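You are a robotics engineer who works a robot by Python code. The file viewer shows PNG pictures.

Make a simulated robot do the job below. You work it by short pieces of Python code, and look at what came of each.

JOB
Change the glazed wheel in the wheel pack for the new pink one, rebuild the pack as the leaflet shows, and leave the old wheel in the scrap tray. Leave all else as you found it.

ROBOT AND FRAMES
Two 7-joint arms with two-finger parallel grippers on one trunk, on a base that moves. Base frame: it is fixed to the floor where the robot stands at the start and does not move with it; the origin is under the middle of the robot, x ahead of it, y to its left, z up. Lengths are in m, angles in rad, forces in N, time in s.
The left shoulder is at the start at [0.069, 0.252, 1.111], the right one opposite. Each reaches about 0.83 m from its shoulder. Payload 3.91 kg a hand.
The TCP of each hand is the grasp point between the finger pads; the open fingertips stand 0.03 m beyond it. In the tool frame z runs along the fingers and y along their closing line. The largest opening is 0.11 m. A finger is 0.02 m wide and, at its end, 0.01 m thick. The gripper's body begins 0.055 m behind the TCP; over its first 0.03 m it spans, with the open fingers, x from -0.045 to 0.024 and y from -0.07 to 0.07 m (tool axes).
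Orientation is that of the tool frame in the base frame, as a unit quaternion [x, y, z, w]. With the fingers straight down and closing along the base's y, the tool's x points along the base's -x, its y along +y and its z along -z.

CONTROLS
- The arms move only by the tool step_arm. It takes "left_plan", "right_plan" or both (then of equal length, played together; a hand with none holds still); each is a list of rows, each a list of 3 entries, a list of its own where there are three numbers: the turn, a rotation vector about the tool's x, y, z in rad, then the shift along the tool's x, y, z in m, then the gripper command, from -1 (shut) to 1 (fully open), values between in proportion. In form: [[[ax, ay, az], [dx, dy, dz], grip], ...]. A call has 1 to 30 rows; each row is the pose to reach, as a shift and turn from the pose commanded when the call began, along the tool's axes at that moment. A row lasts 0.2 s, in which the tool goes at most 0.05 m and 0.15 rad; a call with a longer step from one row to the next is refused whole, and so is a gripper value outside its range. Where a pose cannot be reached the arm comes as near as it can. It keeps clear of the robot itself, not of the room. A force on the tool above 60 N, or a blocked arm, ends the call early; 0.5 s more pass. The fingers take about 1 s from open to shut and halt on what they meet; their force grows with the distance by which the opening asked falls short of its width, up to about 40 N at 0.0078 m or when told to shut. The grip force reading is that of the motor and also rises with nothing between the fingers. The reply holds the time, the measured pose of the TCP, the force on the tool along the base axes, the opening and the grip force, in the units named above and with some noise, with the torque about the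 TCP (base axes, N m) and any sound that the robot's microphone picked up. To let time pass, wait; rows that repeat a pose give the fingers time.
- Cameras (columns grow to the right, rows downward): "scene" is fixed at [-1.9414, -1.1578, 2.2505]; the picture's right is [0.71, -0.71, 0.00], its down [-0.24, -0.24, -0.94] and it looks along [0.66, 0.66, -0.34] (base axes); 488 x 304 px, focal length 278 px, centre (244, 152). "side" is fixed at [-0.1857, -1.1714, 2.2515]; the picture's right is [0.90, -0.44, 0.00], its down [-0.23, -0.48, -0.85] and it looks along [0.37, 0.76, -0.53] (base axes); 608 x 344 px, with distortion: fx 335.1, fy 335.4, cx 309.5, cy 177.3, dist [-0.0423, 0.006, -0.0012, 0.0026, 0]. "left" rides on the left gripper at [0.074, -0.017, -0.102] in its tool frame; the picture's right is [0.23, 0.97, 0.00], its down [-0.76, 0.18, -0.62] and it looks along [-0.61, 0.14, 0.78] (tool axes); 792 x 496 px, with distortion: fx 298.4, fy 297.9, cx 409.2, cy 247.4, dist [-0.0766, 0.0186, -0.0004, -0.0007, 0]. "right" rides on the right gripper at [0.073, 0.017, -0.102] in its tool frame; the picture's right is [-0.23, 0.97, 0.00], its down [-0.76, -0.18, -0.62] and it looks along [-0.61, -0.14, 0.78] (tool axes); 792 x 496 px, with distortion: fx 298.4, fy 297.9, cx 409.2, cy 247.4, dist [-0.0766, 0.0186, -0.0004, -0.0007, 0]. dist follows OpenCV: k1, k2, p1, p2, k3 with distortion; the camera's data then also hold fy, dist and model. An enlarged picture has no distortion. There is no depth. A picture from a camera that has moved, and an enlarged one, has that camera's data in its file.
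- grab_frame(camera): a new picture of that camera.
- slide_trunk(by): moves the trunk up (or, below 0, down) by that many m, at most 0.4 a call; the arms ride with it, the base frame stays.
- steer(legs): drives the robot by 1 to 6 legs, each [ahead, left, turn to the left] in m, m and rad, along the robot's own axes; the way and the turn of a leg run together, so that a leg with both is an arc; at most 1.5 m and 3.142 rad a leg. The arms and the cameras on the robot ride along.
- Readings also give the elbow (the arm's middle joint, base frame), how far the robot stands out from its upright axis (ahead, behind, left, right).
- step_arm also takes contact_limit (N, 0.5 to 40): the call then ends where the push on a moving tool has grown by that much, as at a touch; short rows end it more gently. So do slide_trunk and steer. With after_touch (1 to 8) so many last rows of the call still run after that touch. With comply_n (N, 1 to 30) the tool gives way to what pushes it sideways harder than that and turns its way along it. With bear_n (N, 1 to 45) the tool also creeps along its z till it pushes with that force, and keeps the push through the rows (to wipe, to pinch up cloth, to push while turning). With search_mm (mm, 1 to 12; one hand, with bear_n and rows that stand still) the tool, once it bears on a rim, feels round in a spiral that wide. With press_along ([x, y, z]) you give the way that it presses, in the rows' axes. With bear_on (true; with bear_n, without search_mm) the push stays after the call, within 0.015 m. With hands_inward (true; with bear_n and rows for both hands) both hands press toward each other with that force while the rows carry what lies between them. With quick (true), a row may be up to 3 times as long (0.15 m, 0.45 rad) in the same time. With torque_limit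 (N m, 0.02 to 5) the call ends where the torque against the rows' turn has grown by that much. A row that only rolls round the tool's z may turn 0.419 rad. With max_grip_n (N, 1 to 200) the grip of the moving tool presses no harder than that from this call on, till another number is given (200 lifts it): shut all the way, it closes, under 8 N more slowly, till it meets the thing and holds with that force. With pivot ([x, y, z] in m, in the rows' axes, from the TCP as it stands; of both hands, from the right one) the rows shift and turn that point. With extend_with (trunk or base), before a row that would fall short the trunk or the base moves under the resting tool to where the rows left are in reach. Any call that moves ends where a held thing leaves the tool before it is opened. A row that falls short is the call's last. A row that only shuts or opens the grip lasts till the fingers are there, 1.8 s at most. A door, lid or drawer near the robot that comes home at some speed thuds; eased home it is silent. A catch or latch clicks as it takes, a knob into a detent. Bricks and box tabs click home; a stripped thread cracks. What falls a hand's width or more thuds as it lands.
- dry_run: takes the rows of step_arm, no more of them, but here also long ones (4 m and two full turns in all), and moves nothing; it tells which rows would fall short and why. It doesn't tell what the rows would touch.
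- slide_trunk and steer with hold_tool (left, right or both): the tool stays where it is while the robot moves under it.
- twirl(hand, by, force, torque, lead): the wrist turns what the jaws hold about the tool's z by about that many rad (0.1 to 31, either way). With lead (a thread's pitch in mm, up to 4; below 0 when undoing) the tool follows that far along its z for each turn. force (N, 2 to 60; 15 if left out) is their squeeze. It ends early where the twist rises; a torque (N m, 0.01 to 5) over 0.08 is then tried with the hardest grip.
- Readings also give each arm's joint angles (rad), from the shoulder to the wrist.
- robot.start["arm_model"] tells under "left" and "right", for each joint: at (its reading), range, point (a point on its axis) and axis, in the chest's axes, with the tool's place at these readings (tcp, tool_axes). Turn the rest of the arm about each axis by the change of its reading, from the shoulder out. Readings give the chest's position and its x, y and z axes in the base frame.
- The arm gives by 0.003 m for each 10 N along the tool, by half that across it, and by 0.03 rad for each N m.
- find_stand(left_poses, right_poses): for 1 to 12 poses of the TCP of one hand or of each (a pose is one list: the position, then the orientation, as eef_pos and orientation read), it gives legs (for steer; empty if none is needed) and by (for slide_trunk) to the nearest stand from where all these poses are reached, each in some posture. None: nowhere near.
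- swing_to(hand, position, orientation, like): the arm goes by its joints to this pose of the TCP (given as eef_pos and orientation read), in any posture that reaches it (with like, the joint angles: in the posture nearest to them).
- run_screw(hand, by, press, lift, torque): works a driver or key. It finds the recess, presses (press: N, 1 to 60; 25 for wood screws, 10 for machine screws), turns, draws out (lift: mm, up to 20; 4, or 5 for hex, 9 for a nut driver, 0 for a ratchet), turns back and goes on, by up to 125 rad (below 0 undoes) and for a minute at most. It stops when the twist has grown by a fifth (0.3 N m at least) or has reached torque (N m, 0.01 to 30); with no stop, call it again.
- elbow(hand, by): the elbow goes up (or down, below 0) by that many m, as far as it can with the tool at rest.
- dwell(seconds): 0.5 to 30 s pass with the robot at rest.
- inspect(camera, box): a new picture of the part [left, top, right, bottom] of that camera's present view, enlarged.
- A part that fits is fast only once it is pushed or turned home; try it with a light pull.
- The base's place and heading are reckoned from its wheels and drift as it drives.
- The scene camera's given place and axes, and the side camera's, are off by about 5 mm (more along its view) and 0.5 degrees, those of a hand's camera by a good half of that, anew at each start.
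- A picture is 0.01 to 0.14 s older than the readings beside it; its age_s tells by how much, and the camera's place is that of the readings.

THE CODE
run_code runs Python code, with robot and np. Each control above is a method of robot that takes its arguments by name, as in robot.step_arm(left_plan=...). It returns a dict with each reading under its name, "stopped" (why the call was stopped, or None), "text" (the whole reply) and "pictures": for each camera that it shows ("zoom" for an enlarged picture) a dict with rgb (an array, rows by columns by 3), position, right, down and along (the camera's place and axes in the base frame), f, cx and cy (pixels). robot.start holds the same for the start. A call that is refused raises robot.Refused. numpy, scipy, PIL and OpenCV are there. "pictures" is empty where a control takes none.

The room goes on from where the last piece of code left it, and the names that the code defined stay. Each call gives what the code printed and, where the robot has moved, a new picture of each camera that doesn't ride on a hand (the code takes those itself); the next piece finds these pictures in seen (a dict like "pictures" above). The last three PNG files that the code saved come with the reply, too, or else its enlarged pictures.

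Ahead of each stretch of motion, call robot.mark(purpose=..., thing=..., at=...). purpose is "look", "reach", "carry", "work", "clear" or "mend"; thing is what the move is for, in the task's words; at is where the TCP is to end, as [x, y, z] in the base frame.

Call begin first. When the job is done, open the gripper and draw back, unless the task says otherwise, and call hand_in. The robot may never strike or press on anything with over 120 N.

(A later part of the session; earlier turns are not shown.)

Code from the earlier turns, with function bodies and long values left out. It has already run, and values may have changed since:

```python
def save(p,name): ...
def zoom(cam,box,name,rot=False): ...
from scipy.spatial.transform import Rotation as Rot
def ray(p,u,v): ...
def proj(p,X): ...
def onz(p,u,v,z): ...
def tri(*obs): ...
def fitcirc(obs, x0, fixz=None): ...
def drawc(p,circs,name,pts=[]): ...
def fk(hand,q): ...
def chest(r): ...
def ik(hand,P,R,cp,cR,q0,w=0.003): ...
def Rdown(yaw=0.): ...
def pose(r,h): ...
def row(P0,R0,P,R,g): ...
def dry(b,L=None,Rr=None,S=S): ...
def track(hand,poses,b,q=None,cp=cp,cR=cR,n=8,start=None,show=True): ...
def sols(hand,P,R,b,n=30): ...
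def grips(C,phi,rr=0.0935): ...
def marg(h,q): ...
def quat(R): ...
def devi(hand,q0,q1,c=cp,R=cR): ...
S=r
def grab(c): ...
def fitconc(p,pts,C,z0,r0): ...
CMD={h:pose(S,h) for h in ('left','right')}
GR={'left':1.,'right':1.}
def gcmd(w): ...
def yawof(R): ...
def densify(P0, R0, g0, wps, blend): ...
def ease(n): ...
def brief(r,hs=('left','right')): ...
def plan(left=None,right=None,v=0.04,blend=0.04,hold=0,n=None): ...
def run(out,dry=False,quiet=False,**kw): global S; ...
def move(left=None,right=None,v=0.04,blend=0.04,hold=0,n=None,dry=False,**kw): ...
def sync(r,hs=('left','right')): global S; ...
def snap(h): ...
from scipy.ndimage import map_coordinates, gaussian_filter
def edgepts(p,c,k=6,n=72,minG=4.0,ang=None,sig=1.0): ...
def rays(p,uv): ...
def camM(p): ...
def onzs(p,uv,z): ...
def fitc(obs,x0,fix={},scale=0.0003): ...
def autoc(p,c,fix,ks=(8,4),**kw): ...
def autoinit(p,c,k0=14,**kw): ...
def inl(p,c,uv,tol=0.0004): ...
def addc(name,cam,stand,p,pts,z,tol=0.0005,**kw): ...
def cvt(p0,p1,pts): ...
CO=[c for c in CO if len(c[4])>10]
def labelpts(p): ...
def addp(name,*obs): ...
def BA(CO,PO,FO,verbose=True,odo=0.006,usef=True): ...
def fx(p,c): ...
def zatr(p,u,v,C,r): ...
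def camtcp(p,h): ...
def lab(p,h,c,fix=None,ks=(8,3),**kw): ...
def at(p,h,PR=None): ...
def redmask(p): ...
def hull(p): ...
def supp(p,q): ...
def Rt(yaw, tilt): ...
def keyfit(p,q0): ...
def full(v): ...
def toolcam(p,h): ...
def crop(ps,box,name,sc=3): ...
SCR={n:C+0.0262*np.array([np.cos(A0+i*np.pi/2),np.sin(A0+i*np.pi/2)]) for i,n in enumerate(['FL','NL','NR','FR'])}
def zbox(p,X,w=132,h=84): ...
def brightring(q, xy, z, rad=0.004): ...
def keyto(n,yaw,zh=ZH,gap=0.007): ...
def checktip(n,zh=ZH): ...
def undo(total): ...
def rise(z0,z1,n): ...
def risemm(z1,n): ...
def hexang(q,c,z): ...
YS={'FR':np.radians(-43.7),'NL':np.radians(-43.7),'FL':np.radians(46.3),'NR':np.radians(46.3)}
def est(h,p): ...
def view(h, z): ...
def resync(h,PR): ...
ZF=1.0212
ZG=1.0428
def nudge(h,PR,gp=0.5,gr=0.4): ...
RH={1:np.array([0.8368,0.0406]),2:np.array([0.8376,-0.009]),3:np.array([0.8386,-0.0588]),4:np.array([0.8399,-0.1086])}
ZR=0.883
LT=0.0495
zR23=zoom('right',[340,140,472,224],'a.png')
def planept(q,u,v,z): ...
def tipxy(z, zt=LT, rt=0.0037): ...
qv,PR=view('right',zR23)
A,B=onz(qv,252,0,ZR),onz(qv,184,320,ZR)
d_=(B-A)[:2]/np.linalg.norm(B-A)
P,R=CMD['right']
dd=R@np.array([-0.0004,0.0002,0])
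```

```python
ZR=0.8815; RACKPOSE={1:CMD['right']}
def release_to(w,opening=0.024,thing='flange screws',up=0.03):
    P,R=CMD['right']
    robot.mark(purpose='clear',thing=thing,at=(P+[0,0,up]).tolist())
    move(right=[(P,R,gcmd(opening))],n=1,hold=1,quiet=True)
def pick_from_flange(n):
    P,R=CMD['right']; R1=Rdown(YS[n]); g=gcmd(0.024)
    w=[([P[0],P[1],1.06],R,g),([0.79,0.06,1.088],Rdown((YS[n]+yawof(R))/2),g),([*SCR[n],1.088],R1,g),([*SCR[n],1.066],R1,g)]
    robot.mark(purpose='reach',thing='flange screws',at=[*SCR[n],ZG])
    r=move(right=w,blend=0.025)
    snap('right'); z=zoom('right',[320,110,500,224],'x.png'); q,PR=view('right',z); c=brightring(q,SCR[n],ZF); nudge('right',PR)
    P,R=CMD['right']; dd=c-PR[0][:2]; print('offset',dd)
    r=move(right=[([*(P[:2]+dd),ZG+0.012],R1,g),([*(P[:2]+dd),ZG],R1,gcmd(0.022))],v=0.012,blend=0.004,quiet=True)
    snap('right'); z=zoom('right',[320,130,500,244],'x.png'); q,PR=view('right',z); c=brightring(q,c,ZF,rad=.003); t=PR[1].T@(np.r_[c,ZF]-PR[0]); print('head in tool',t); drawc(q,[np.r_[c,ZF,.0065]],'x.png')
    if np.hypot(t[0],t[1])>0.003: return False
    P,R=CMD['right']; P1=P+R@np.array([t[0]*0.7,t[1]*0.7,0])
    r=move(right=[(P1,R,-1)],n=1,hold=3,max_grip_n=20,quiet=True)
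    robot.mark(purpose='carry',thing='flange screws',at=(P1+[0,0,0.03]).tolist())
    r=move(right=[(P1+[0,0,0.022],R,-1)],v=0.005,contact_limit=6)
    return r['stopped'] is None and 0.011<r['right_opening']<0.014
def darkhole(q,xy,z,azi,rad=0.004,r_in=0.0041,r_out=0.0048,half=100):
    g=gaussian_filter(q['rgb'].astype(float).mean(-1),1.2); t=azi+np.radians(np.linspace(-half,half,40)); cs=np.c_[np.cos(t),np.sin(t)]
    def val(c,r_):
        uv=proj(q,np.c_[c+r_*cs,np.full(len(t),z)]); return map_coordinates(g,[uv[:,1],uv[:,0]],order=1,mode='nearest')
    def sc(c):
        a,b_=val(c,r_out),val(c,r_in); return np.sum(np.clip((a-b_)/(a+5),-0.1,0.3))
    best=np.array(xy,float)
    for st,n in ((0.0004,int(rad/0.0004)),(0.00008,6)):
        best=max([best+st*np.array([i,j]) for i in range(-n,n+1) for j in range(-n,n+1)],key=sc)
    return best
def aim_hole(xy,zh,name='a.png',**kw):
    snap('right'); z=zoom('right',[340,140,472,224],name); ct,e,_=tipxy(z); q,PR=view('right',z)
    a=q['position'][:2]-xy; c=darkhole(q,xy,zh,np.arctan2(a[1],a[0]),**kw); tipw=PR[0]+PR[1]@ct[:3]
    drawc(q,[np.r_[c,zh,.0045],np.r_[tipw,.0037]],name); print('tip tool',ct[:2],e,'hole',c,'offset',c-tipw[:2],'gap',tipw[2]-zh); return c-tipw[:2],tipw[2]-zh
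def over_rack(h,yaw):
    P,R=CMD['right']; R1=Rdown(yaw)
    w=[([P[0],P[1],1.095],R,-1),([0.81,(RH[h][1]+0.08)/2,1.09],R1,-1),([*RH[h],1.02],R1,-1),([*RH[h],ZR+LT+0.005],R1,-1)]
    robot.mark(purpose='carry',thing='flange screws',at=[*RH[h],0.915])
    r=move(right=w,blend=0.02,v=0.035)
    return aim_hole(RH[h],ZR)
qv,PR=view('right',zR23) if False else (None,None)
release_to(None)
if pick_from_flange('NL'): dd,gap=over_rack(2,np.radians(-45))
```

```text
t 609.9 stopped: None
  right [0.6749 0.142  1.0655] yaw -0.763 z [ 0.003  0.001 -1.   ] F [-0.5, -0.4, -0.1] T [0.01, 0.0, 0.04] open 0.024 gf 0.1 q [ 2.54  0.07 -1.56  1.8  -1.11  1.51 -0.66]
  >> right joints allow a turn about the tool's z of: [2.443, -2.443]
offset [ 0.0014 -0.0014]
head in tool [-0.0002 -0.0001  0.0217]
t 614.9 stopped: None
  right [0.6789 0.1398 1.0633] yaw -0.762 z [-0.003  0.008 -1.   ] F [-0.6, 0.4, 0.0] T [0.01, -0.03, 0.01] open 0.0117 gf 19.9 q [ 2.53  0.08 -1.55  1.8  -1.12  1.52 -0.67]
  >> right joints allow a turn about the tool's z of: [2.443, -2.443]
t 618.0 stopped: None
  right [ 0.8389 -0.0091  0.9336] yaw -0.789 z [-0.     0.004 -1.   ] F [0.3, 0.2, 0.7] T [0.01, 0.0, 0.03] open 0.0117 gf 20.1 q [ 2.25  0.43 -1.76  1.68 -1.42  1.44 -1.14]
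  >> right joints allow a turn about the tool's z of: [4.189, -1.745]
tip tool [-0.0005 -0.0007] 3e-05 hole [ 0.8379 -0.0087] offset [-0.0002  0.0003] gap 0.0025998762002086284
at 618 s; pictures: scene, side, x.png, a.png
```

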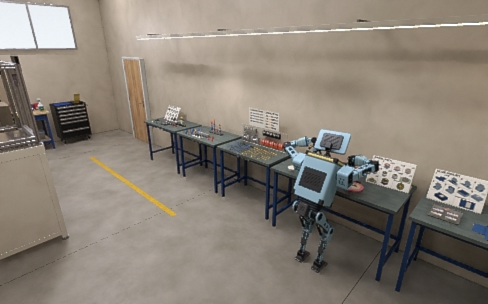

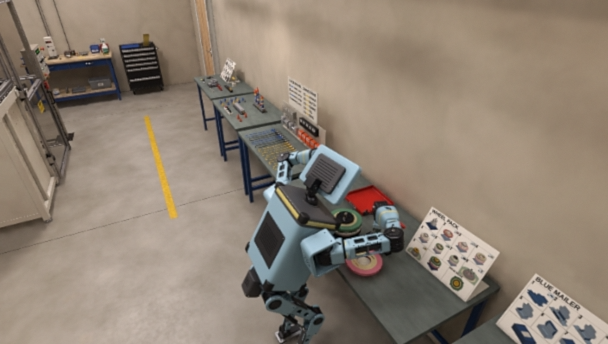

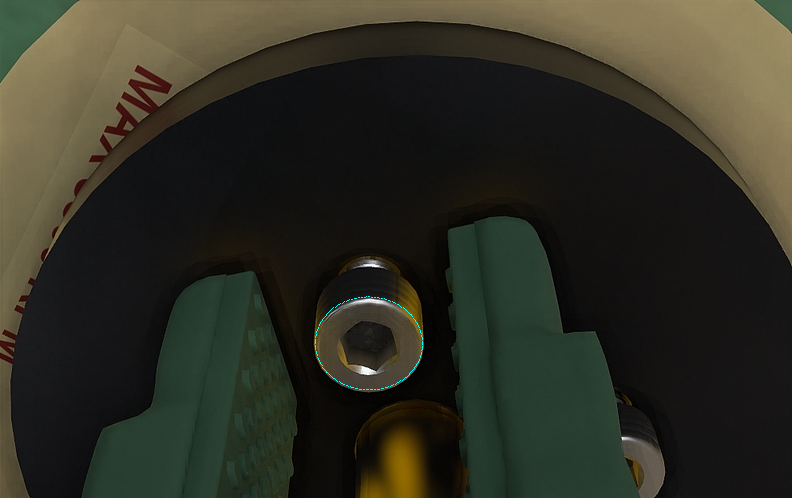

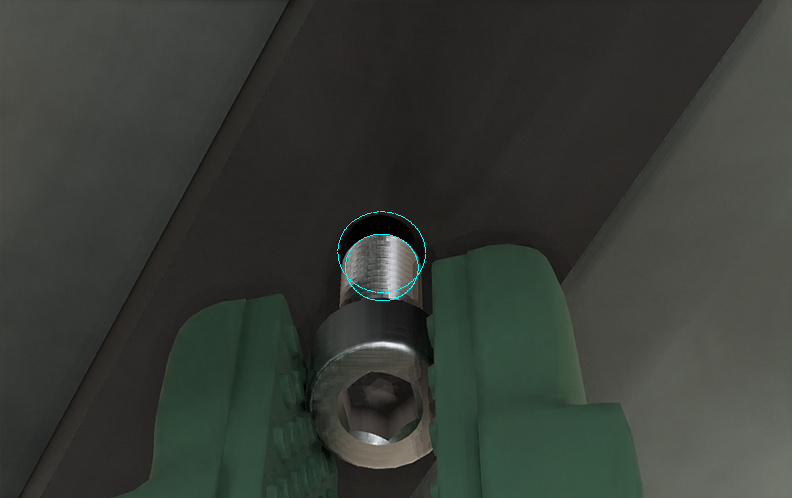

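```python
def insert(dd,zend,lim=5):
    P,R=CMD['right']; d3=np.r_[dd,0]; z=pose(S,'right')[0][2]
    r=move(right=[(P+d3+[0,0,-0.001],R,-1),(P+d3+[0,0,zend-0.003-z],R,-1)],v=0.004,blend=0.0005,contact_limit=lim)
    snap('right'); zoom('right',[340,140,472,224],'b.png')
    return pose(r,'right')[0][2]<zend+0.003
if insert(dd,0.9145):
    RACKPOSE[2]=CMD['right']; release_to(None)
    if pick_from_flange('FL'): dd,gap=over_rack(3,0.0)
```

```text
t 619.8 stopped: None
  right [ 0.8389 -0.0092  0.9141] yaw -0.790 z [ 0.003  0.003 -1.   ] F [2.2, -2.2, 2.0] T [-0.09, -0.08, -0.01] open 0.0117 gf 19.8 q [ 2.22  0.43 -1.78  1.68 -1.46  1.41 -1.13]
  >> right joints allow a turn about the tool's z of: [4.189, -1.745]
t 624.9 stopped: None
  right [0.7136 0.1409 1.0642] yaw 0.810 z [-0.003  0.003 -1.   ] F [0.2, 0.4, 1.0] T [-0.04, 0.01, 0.01] open 0.0239 gf 0.2 q [ 2.37  0.06 -1.44  1.69 -1.25  1.68 -2.29]
  >> right joints allow a turn about the tool's z of: [4.363, -0.698]
offset [ 0.0003 -0.    ]
head in tool [ 0.0004 -0.0011  0.0213]
t 628.9 stopped: None
  right [0.7152 0.1422 1.0647] yaw 0.810 z [ 0.003 -0.001 -1.   ] F [-0.4, -0.3, -0.3] T [0.0, 0.02, 0.01] open 0.0122 gf 19.5 q [ 2.37  0.06 -1.43  1.68 -1.26  1.69 -2.29]
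  >> right joints allow a turn about the tool's z of: [4.363, -0.698]
t 632.6 stopped: None
  right [ 0.8394 -0.0571  0.9357] yaw 0.002 z [ 0.006  0.    -1.   ] F [0.5, -0.5, 0.2] T [0.0, 0.04, -0.03] open 0.0122 gf 19.5 q [ 2.18  0.57 -1.66  1.75 -1.49  1.52 -1.98]
  >> right joints allow a turn about the tool's z of: [5.236, -0.873]
tip tool [-0.0013 -0.0006] 1e-05 hole [ 0.8394 -0.0595] offset [-0.0012 -0.0019] gap 0.004355174586287203
at 633 s; pictures: scene, side, b.png, x.png, a.png
```

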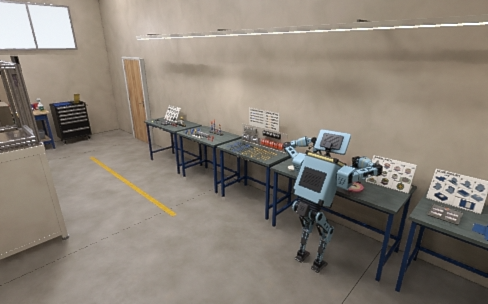

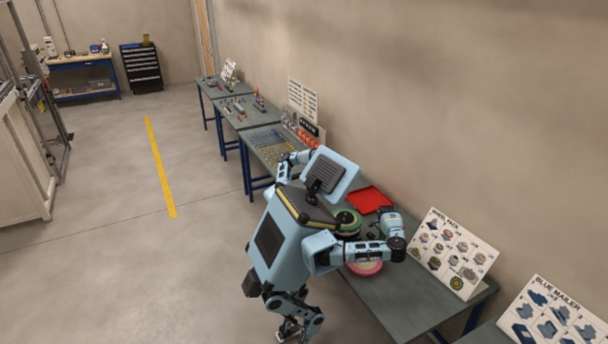

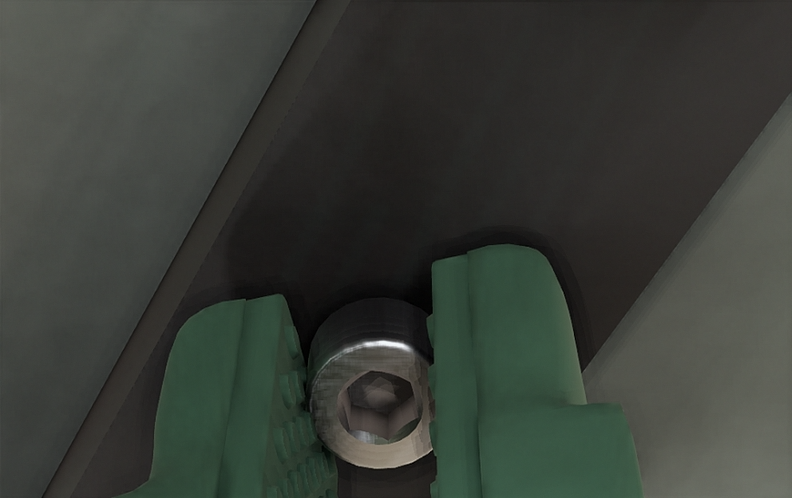

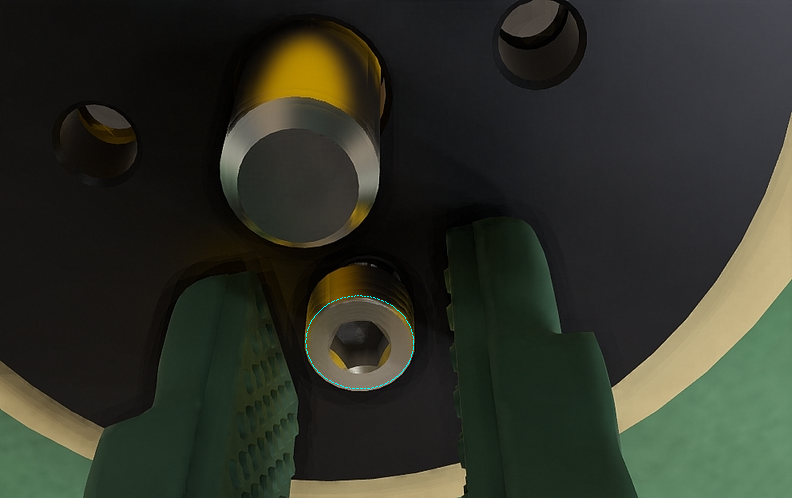

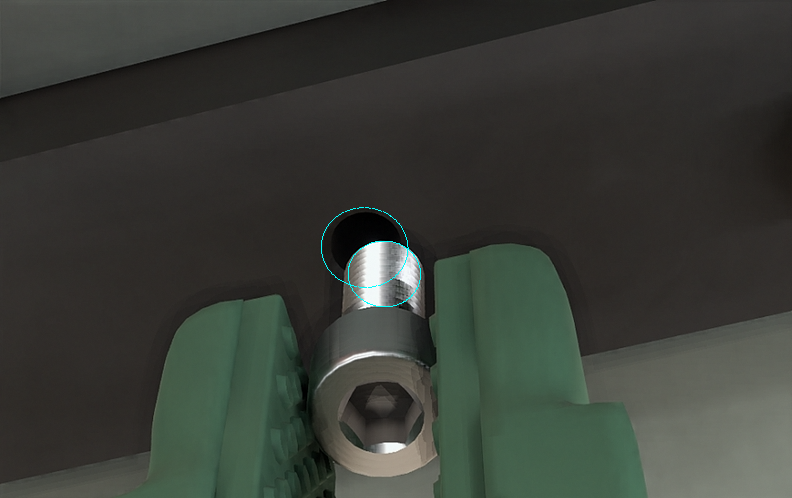

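```python
def bias(b=-0.0004): return (CMD['right'][1]@np.array([b,0,0]))[:2]
if insert(dd+bias(),0.9145):
    RACKPOSE[3]=CMD['right']; release_to(None)
    if pick_from_flange('NR'): dd,gap=over_rack(4,0.0)
```

```text
t 635.0 stopped: stopped in row 8 (right hand): the force on the tool changed by as much as was asked; the commanded pose now lies on the row's line, as far along as the tool got
  right [ 0.8389 -0.0599  0.9124] yaw 0.002 z [ 0.012  0.002 -1.   ] F [0.4, 0.1, 0.7] T [0.0, -0.06, -0.01] open 0.0122 gf 19.6 q [ 2.15  0.58 -1.68  1.75 -1.54  1.48 -1.97]
  >> right joints allow a turn about the tool's z of: [4.887, -0.873] | stopped in row 8 (right hand): the force on the tool changed by as much as was asked; the commanded pose now lies on the row's line, as far along as the tool got
t 638.8 stopped: None
  right [0.6786 0.1041 1.0674] yaw 0.807 z [-0.012 -0.003 -1.   ] F [0.5, 0.1, -0.6] T [0.01, -0.01, 0.0] open 0.0245 gf 0.1 q [ 2.38  0.17 -1.4   1.89 -1.21  1.68 -2.18]
  >> right joints allow a turn about the tool's z of: [5.411, -0.873]
offset [-0.0011 -0.0006]
head in tool [-0.0003 -0.0008  0.023 ]
t 643.9 stopped: None
  right [0.6772 0.1036 1.0676] yaw 0.810 z [-0.009  0.001 -1.   ] F [0.4, 0.1, -0.4] T [0.04, 0.02, 0.01] open 0.0118 gf 16.9 q [ 2.37  0.17 -1.4   1.9  -1.21  1.68 -2.18]
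  >> right joints allow a turn about the tool's z of: [5.411, -0.873]
t 648.0 stopped: None
  right [ 0.8393 -0.1093  0.9368] yaw 0.002 z [-0.01   0.002 -1.   ] F [-0.3, -0.1, -0.4] T [0.0, -0.02, -0.02] open 0.0118 gf 17.3 q [ 2.2   0.7  -1.67  1.78 -1.48  1.53 -2.08]
  >> right joints allow a turn about the tool's z of: [5.061, -0.873]
tip tool [-0.0006 -0.0004] 3e-05 hole [ 0.839  -0.1094] offset [-0.0001 -0.0002] gap 0.004812923229842503
at 648 s; pictures: scene, side, b.png, x.png, a.png
```

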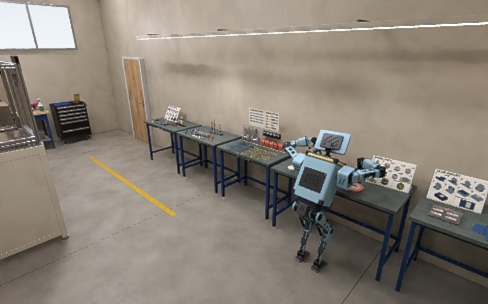

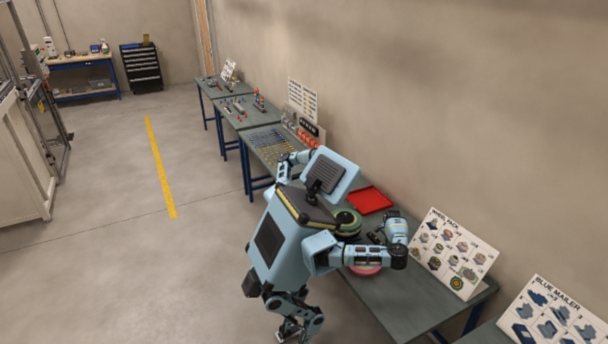

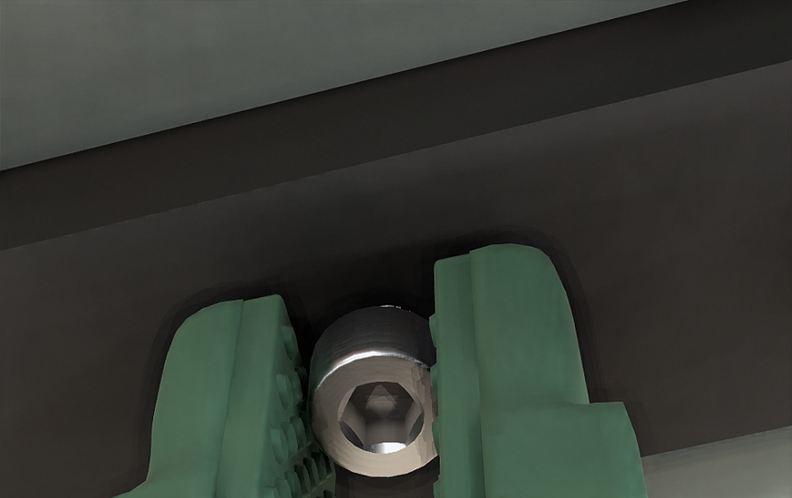

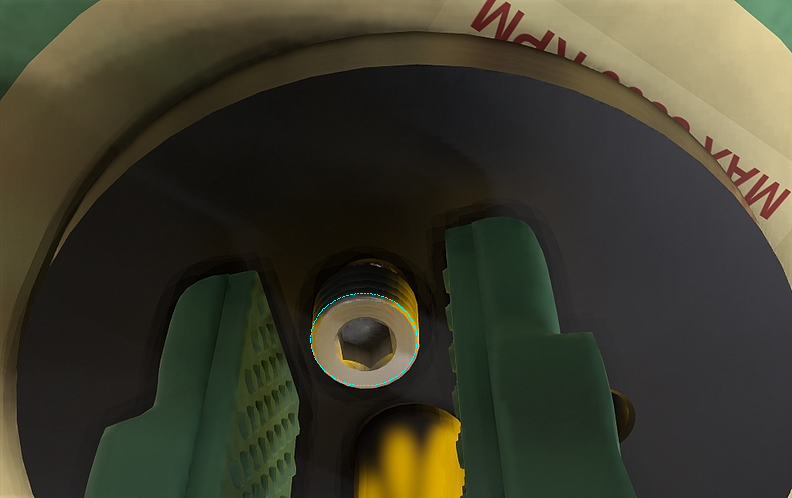

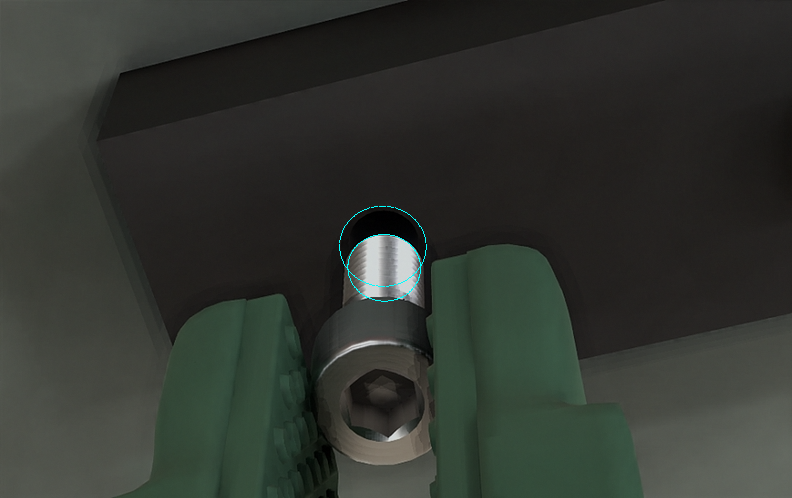

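```python
def run(out,dry=False,quiet=False,**kw):
    global S
    n=len(next(iter(out.values())))
    if dry:
        k=max(1,int(np.ceil(n/30))); idx=list(range(n-1,-1,-k))[::-1]
        t=robot.dry_run(**{h+'_plan':[row(*CMD[h],*o[i]) for i in idx] for h,o in out.items()})['text']; print(t); return t
    for i0 in range(0,n,30):
        r=robot.step_arm(**{h+'_plan':[row(*CMD[h],*x) for x in o[i0:i0+30]] for h,o in out.items()},**kw)
        S=r
        for h,o in out.items():
            seg=o[i0:i0+30]; P,R,g=seg[-1]; GR[h]=g
            Pm,Rm=pose(r,h)
            if any(k in kw for k in ('bear_n','comply_n')): CMD[h]=(Pm,Rm)
            elif r['stopped'] or np.linalg.norm(Pm-P)>0.012:
                pts=[(CMD[h][0],CMD[h][1])]+[(a,b_) for a,b_,_ in seg]; best=None
                for (A,RA),(B,RB) in zip(pts[:-1],pts[1:]):
                    d=B-A; t=np.clip((Pm-A)@d/(d@d+1e-12),0,1); X=A+t*d; e=np.linalg.norm(Pm-X)
                    if best is None or e<=best[0]: best=(e,X,RA@Rot.from_rotvec(t*Rot.from_matrix(RA.T@RB).as_rotvec()).as_matrix())
                CMD[h]=(best[1],best[2]) if best[0]<0.01 else (Pm,Rm)
            else: CMD[h]=(P,R)
        if r['stopped']: break
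    if not quiet: brief(r,tuple(out))
    return r
if insert(dd+bias(),0.9155):
    RACKPOSE[4]=CMD['right']; release_to(None)
nudge('right',pose(S,'right'),0.5,0.6)
for phi in (90,75,60):
  for rr,tilt in ((0.058,0),(0.058,0.15),(0.058,0.3),(0.075,0),(0.0935,0)):
    o=np.array([-np.cos(np.radians(phi)),-np.sin(np.radians(phi)),0]); Cc=np.array([0.695,0.1237,1.029]); ph=np.radians(phi)
    Lp=(Cc-o*(rr+0.03*np.sin(tilt)),Rt(ph-np.pi,tilt),1); Rp=(Cc+o*(rr+0.03*np.sin(tilt)),Rt(ph,tilt),1)
    print(phi,rr,tilt,end=' '); run({'left':[CMD['left']+(1,),Lp],'right':[(np.array([0.75,-0.05,1.08]),Rdown(0.6),1),Rp]},dry=True)
```

```text
t 649.5 stopped: stopped in row 5 (right hand): the force on the tool changed by as much as was asked; the commanded pose now lies on the row's line, as far along as the tool got
  right [ 0.8391 -0.1091  0.929 ] yaw 0.002 z [-0.01   0.002 -1.   ] F [0.4, -0.6, -0.2] T [-0.01, -0.02, -0.01] open 0.0118 gf 17.3 q [ 2.18  0.7  -1.68  1.78 -1.49  1.52 -2.07]
  >> right joints allow a turn about the tool's z of: [5.061, -0.873] | stopped in row 5 (right hand): the force on the tool changed by as much as was asked; the commanded pose now lies on the row's line, as far along as the tool got
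90 0.058 0 every row is in reach
90 0.058 0.15 every row is in reach
90 0.058 0.3 every row is in reach
90 0.075 0 every row is in reach
90 0.0935 0 every row is in reach
75 0.058 0 every row is in reach
75 0.058 0.15 every row is in reach
75 0.058 0.3 every row is in reach
75 0.075 0 every row is in reach
75 0.0935 0 every row is in reach
60 0.058 0 every row is in reach
60 0.058 0.15 every row is in reach
60 0.058 0.3 every row is in reach
60 0.075 0 every row is in reach
60 0.0935 0 every row is in reach
at 649 s; pictures: scene, side, b.png
```

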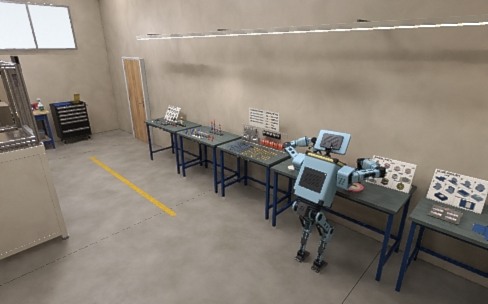

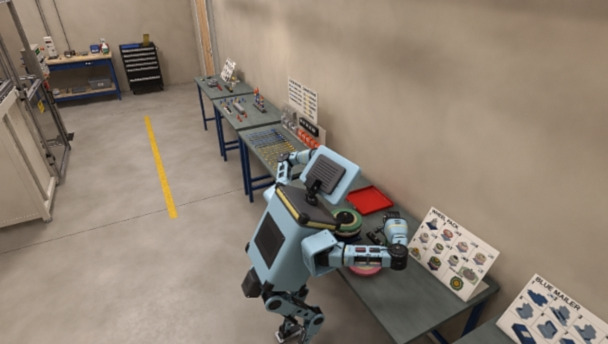

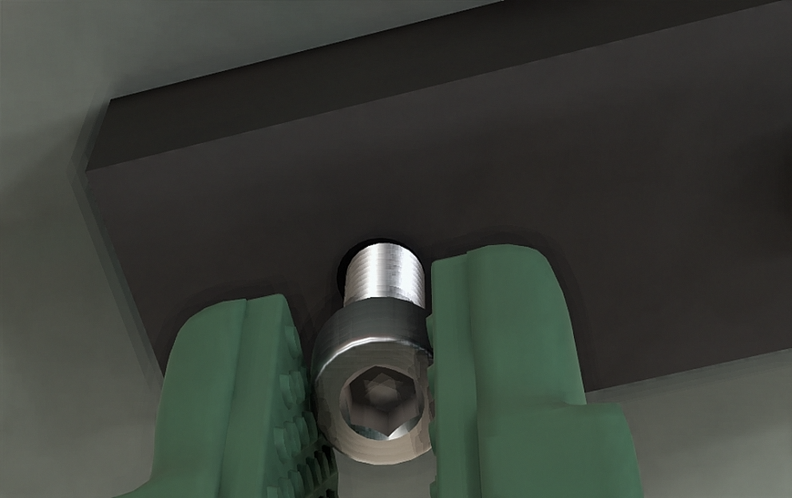

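```python
dd=(CMD['right'][1]@np.array([-0.0008,-0.0003,0]))[:2]
robot.mark(purpose='carry',thing='flange screws',at=[*RH[4],0.915])
if insert(dd,0.9155):
    RACKPOSE[4]=CMD['right']; release_to(None); snap('right'); zoom('right',[340,140,472,224],'a.png')
```

```text
t 650.9 stopped: None
  right [ 0.8405 -0.108   0.9168] yaw 0.002 z [-0.01   0.002 -1.   ] F [0.2, -0.5, 3.5] T [-0.04, 0.01, -0.04] open 0.0118 gf 17.4 q [ 2.16  0.7  -1.68  1.77 -1.51  1.5  -2.07]
  >> right joints allow a turn about the tool's z of: [5.061, -0.873]
at 652 s; pictures: scene, side, b.png, a.png
```

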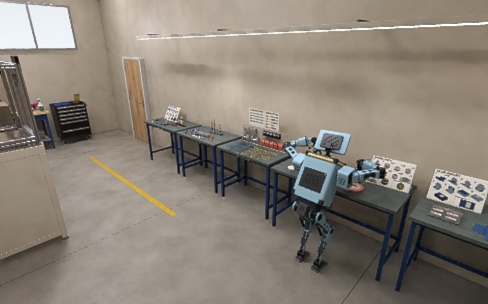

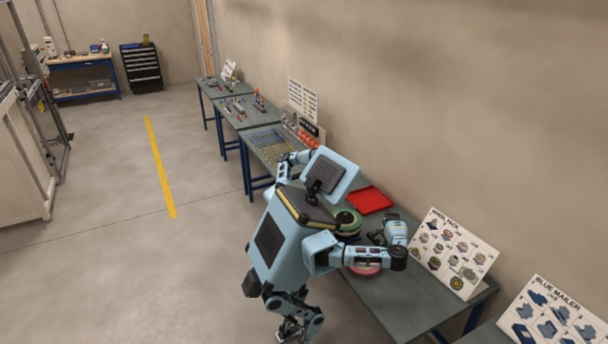

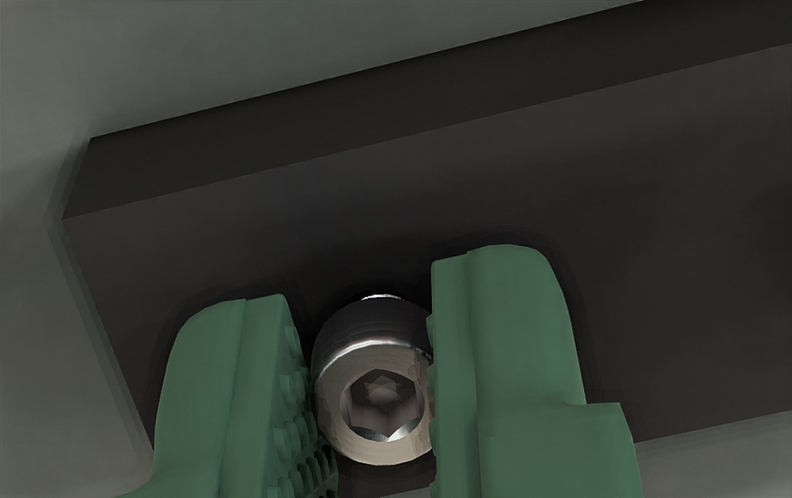

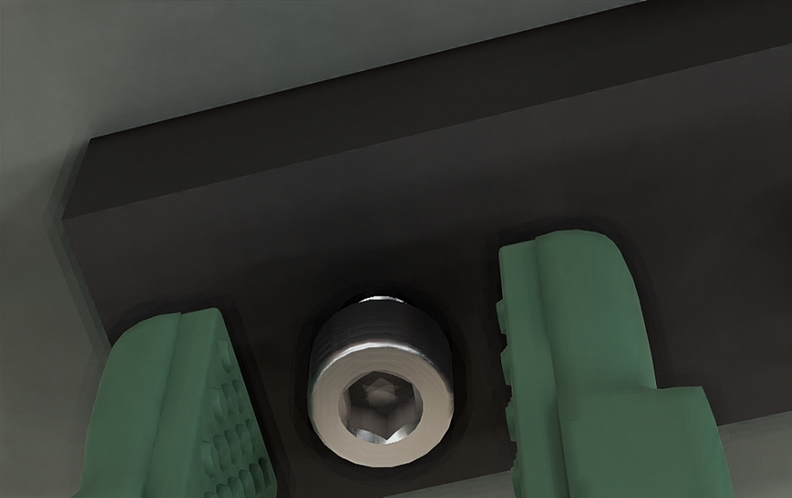

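```python
nudge('left',pose(S,'left'),0.5,0.4)
C=np.array([0.6950,0.1233]); YF=-0.8; RF=Rdown(YF); xF=RF[:,0]
P,R=CMD['right']
Rw=[([P[0],P[1],1.0],R,gcmd(0.04)),([0.70,-0.10,1.07],Rt(np.radians(70),0.3),1)]
Lw=[([0.69,0.22,1.10],Rt(-1.1,0.15),1),([*(C+0.024*xF[:2]),1.085],RF,1),([*(C+0.024*xF[:2]),1.055],RF,1)]
move(Lw,Rw,dry=True)
robot.mark(purpose='reach',thing='flange',at=[*(C+0.014*xF[:2]),1.0285])
r=move(Lw,Rw,blend=0.03)
PL30=snap('left'); PR30=snap('right'); zL30=zoom('left',[250,20,570,260],'a.png'); save(PR30,'b.png')
```

```text
every row is in reach
t 655.6 stopped: None
  left [0.6799 0.1412 1.0553] yaw -0.799 z [ 0.001  0.002 -1.   ] F [0.5, 0.1, 0.0] T [0.01, 0.02, -0.01] open 0.1079 gf 0.1 q [ 2.59  0.45 -1.63  2.11  2.05 -1.48  0.83]
  right [ 0.7007 -0.0981  1.0724] yaw 1.222 z [ 0.104  0.278 -0.955] F [0.1, -0.6, 0.6] T [-0.01, 0.0, 0.0] open 0.1076 gf 0.1 q [ 2.31  0.98 -1.3   2.29 -1.2   1.53 -3.  ]
  >> left joints allow a turn about the tool's z of: [4.014, -2.269] | right joints allow a turn about the tool's z of: [6.109, 0.0]
at 656 s; pictures: scene, side, a.png, b.png
```

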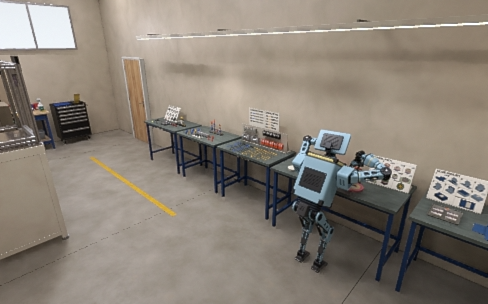

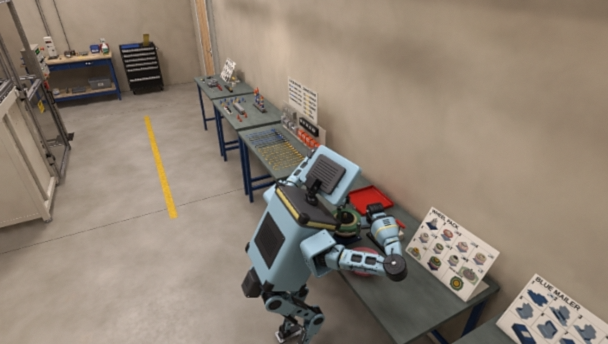

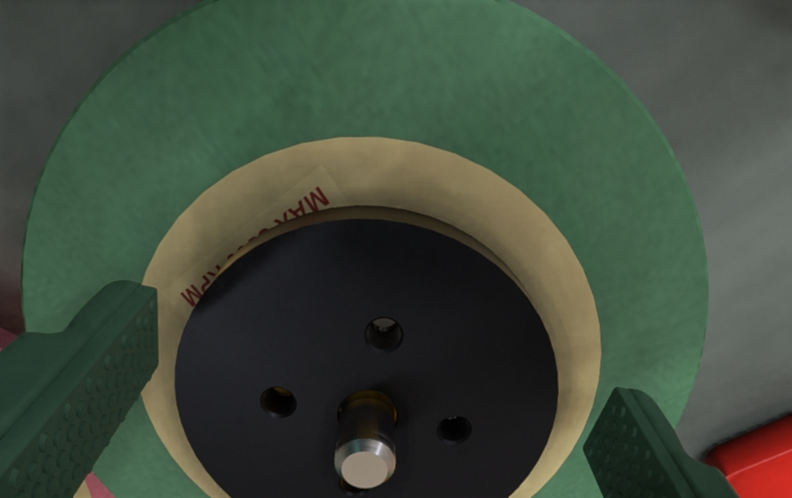

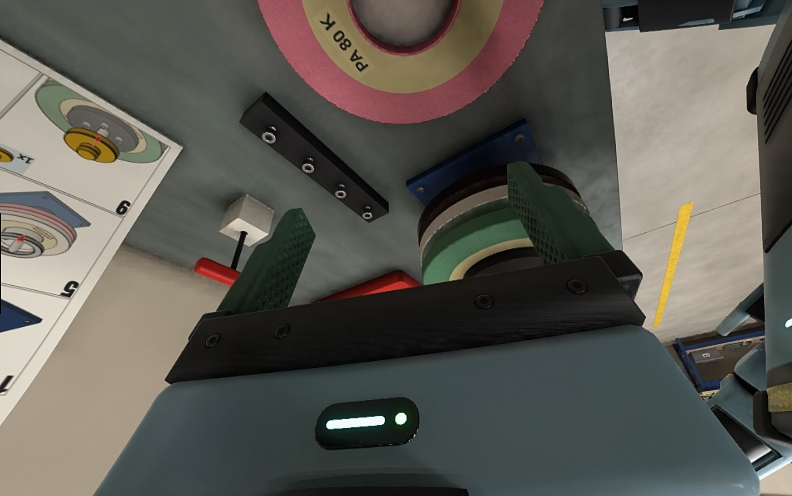

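```python
q,PR=view('left',zL30)
cl,e,uv=autoc(q,np.array([*C,.997,.07]),{3:.07},ks=(10,3)); print('label',cl,e)
cf,e,uv=autoc(q,np.array([*cl[:2],cl[2]+.012,.055]),{2:cl[2]+.012},ks=(6,3)); print('flange',cf,e)
print('tool',PR[1].T@(cf[:3]-PR[0]),PR[1].T@(cl[:3]-PR[0]))
hs=[onz(q,u,v,cf[2]) for u,v in [(383,334),(278,402),(454,429)]]; print([ (round(float(np.linalg.norm(h[:2]-cf[:2])),4),round(float(np.degrees(np.arctan2(*(h[:2]-cf[:2])[::-1]))),1)) for h in hs])
drawc(q,[cl,cf],'a.png',[PR[0]+PR[1]@np.array([sx*.0097,sy*(.054+.0016),.03]) for sx in (-1,1) for sy in (-1,1)])
CO.append(('green','left',1,zL30,inl(q,cl,edgepts(q,cl,k=3))))
```

```text
label [0.6947 0.1241 0.9969 0.07  ] 6e-05
flange [0.6946 0.1243 1.0089 0.0549] 5e-05
tool [-0.0229 -0.0019  0.0459] [-0.0231 -0.002   0.0579]
[(0.0263, 136.6), (0.0259, -133.5), (0.0261, 47.3)]
at 656 s; pictures: a.png
```

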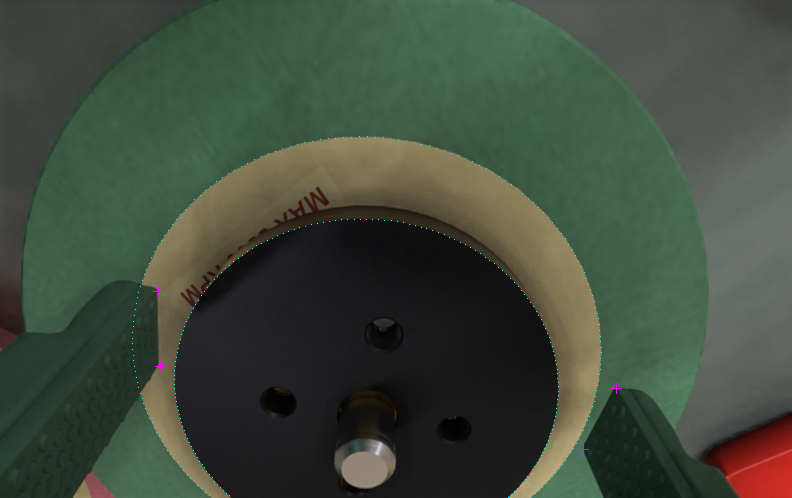

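```python
nudge('left',PR,0.5,0.3)
P,R=CMD['left']; P1=P+R@np.array([0.001,-0.0019,0])
r=move([(P1+[0,0,-0.006],RF,1),(P1+[0,0,-0.026],RF,1)],v=0.005,blend=0.002,contact_limit=5)
snap('left'); z=zoom('left',[240,40,560,290],'a.png'); q,PR=view('left',z)
cl,e,uv=autoc(q,np.array([*cl[:3],.07]),{3:.07},ks=(10,3)); cf,e,uv=autoc(q,np.array([*cl[:2],cl[2]+.012,.055]),{2:cl[2]+.012,3:.055},ks=(6,3)); t=PR[1].T@(cf[:3]-PR[0]); print('tool',t,PR[1].T@(cl[:3]-PR[0]))
drawc(q,[cl,cf],'a.png')
```

```text
t 657.3 stopped: stopped in row 6 (left hand): the force on the tool changed by as much as was asked; the commanded pose now lies on the row's line, as far along as the tool got
  left [0.6766 0.1413 1.0385] yaw -0.799 z [ 0.002  0.004 -1.   ] F [0.2, -0.4, 1.2] T [0.0, 0.03, 0.05] open 0.108 gf 0.3 q [ 2.56  0.44 -1.65  2.14  2.01 -1.46  0.86]
  >> left joints allow a turn about the tool's z of: [4.014, -2.269] | stopped in row 6 (left hand): the force on the tool changed by as much as was asked; the commanded pose now lies on the row's line, as far along as the tool got
tool [-0.0237  0.0006  0.0283] [-0.0238  0.0005  0.0403]
at 657 s; pictures: scene, side, a.png
```

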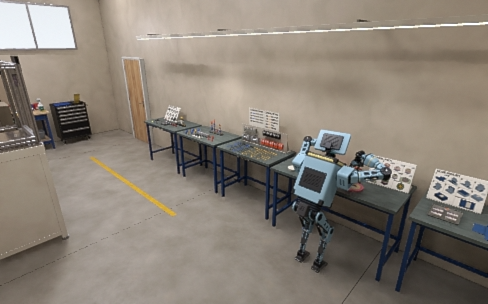

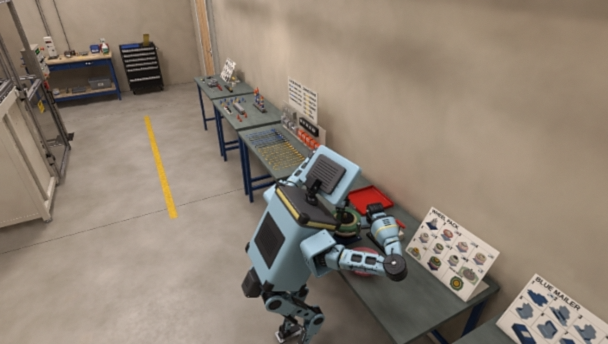

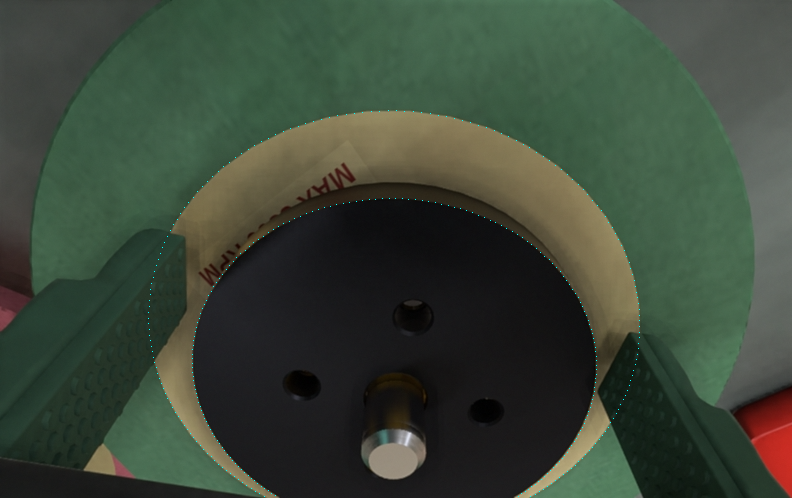

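```python
P,R=CMD['left']; P1=P+R@np.array([0.002,0.0006,0])
r=move([(P1+[0,0,0.0005],RF,1),(P1+[0,0,-0.0085],RF,1)],v=0.004,blend=0.0005,contact_limit=5)
if not r['stopped']:
    P,R=CMD['left']
    r=move([(P+R@np.array([-0.011,0,0]),RF,1)],v=0.002,contact_limit=4)
def flangeview(name='a.png',c0=None):
    snap('left'); z=zoom('left',[240,40,560,290],name); q,PR=view('left',z)
    cl_,e,uv=autoc(q,np.array([*C,.997,.07]),{3:.07},ks=(12,3)); cf_,e,uv=autoc(q,np.array([*cl_[:2],cl_[2]+.012,.055]),{2:cl_[2]+.012,3:.055},ks=(6,3)); print('tool',PR[1].T@(cf_[:3]-PR[0]),PR[1].T@(cl_[:3]-PR[0]))
    drawc(q,[cl_,cf_],name); return z,q,PR,cf_
zF1,q,PR,cf=flangeview()
```

```text
t 658.5 stopped: None
  left [0.6755 0.1404 1.0289] yaw -0.799 z [ 0.001  0.002 -1.   ] F [0.4, -0.1, -0.5] T [-0.01, -0.01, -0.02] open 0.1079 gf 0.0 q [ 2.54  0.45 -1.66  2.16  1.99 -1.45  0.87]
  >> left joints allow a turn about the tool's z of: [4.014, -2.269]
t 660.4 stopped: stopped in row 7 (left hand): the force on the tool changed by as much as was asked; the commanded pose now lies on the row's line, as far along as the tool got
  left [0.6809 0.1365 1.0284] yaw -0.795 z [ 0.002  0.004 -1.   ] F [-0.7, 0.4, -0.4] T [-0.01, -0.01, 0.01] open 0.1079 gf 0.0 q [ 2.54  0.44 -1.66  2.13  1.98 -1.45  0.86]
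  >> left joints allow a turn about the tool's z of: [4.014, -2.269] | stopped in row 7 (left hand): the force on the tool changed by as much as was asked; the commanded pose now lies on the row's line, as far along as the tool got
tool [-0.0197 -0.0005  0.0201] [-0.0195 -0.0003  0.0321]
at 660 s; pictures: scene, side, a.png
```

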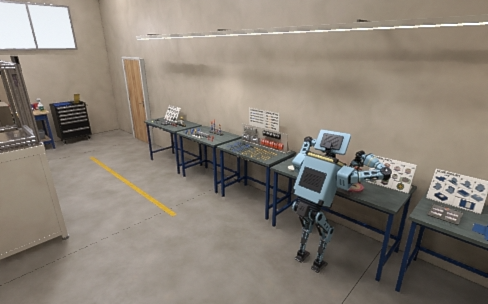

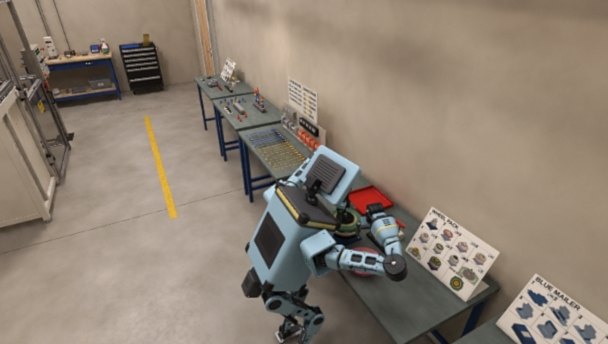

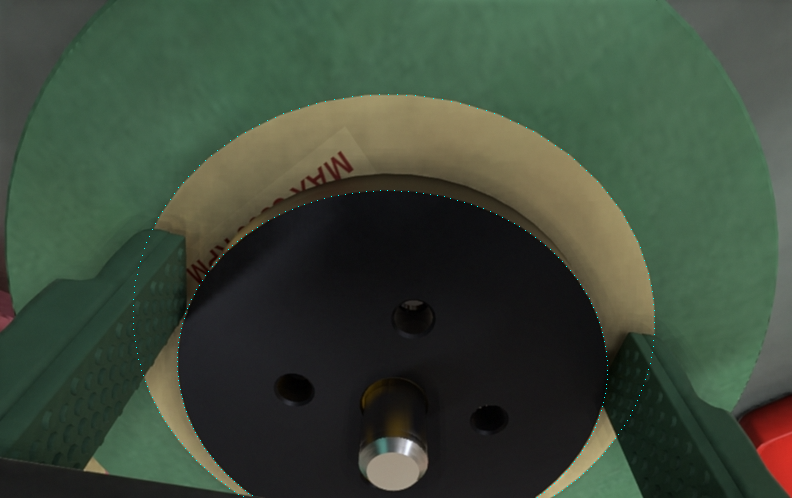

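```python
P,R=CMD['left']
r=move([(P,R,-1)],n=1,hold=2,max_grip_n=200)
zF2,q,PR,cf=flangeview('a.png'); FL_GRIP=(PR,cf,CMD['left'])
robot.mark(purpose='carry',thing='flange',at=[0.64,0.39,0.917])
r=move([(P+[0,0,0.012],R,-1)],v=0.003,hold=2,contact_limit=20)
snap('left'); zF3=zoom('left',[240,40,560,290],'b.png'); zoom('right',[420,170,600,290],'c.png')
```

```text
t 661.3 stopped: None
  left [0.6808 0.1367 1.0283] yaw -0.797 z [ 0.003  0.001 -1.   ] F [1.5, 1.5, -0.2] T [-0.04, -0.02, 0.0] open 0.1072 gf 39.7 q [ 2.54  0.44 -1.66  2.14  1.98 -1.45  0.86]
  >> left joints allow a turn about the tool's z of: [4.014, -2.269]
tool [-0.0197 -0.0006  0.0202] [-0.0195 -0.0004  0.0322]
t 663.1 stopped: None
  left [0.6796 0.1387 1.0339] yaw -0.799 z [-0.008  0.012 -1.   ] F [-2.3, 3.3, -18.2] T [0.2, 0.19, -0.05] open 0.1064 gf 37.2 q [ 2.54  0.43 -1.65  2.12  2.   -1.47  0.85]
  >> left joints allow a turn about the tool's z of: [4.014, -2.269]
at 663 s; pictures: scene, side, a.png, b.png, c.png
```

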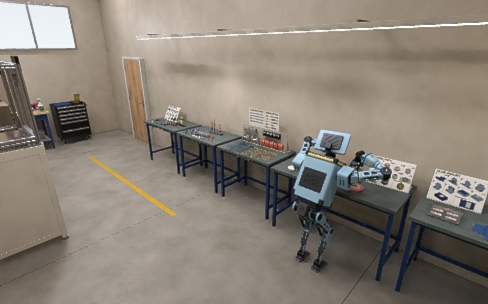

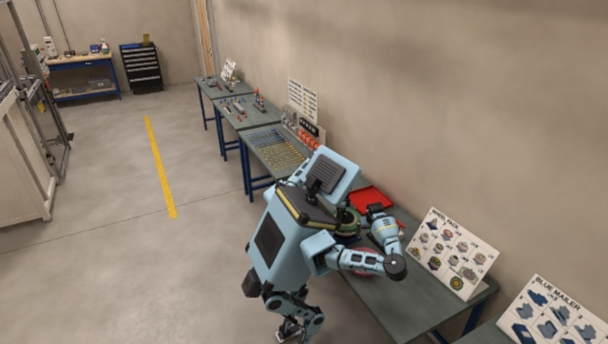

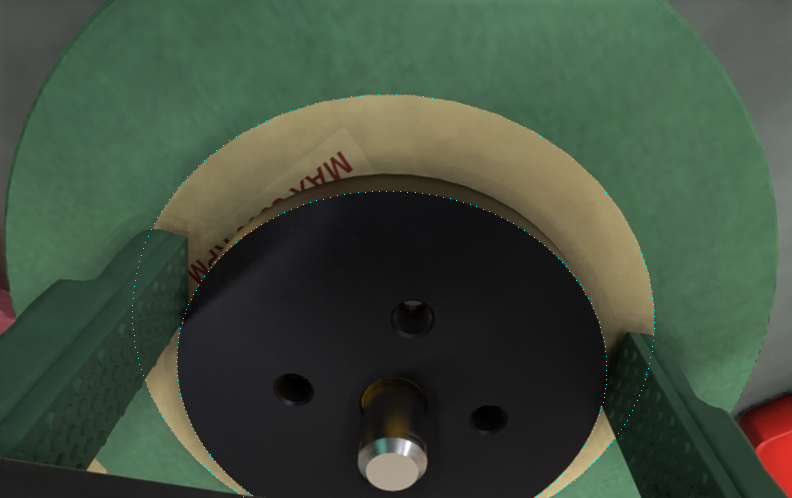

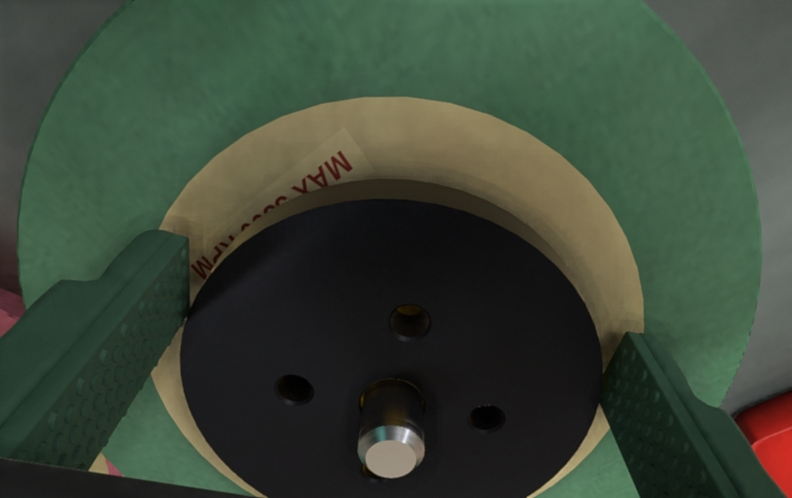

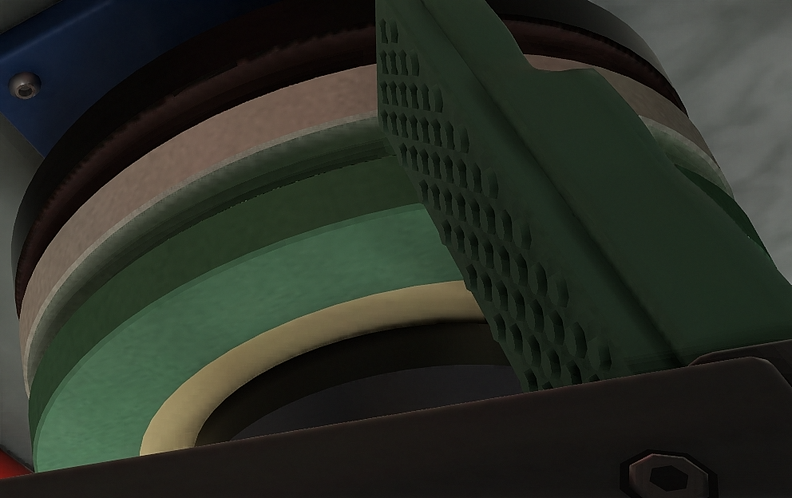

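```python
robot.mark(purpose='mend',thing='flange',at=P.tolist())
r=move([(P+[0,0,0.0008],R,-1)],v=0.004)
r=move([(P+[0,0,0.0008],R,1),(P+[0,0,0.0008]+R@np.array([0.008,0,0]),R,1)],n=3,hold=1)
zF4,q,PR,cf=flangeview('a.png'); zoom('right',[420,170,600,290],'c.png')
print(cf,[ (round(float(np.linalg.norm(h[:2]-cf[:2])),4)) for h in hs])
```

```text
t 664.2 stopped: None
  left [0.6805 0.1382 1.0315] yaw -0.795 z [-0.003 -0.001 -1.   ] F [-2.5, 7.0, 0.5] T [-0.05, 0.21, 0.0] open 0.1063 gf 36.8 q [ 2.53  0.44 -1.65  2.13  1.99 -1.46  0.86]
  >> left joints allow a turn about the tool's z of: [4.014, -2.269]
t 665.2 stopped: None
  left [0.6753 0.1417 1.0301] yaw -0.797 z [-0.001  0.003 -1.   ] F [-0.3, -0.5, 0.0] T [0.01, -0.01, -0.02] open 0.1099 gf 0.0 q [ 2.54  0.45 -1.65  2.16  1.99 -1.45  0.87]
  >> left joints allow a turn about the tool's z of: [4.014, -2.269]
tool [-0.027   0.0008  0.0209] [-0.0266  0.0009  0.0329]
[0.6942 0.1235 1.0091 0.055 ] [0.0266, 0.025, 0.027]
at 665 s; pictures: scene, side, a.png, c.png
```

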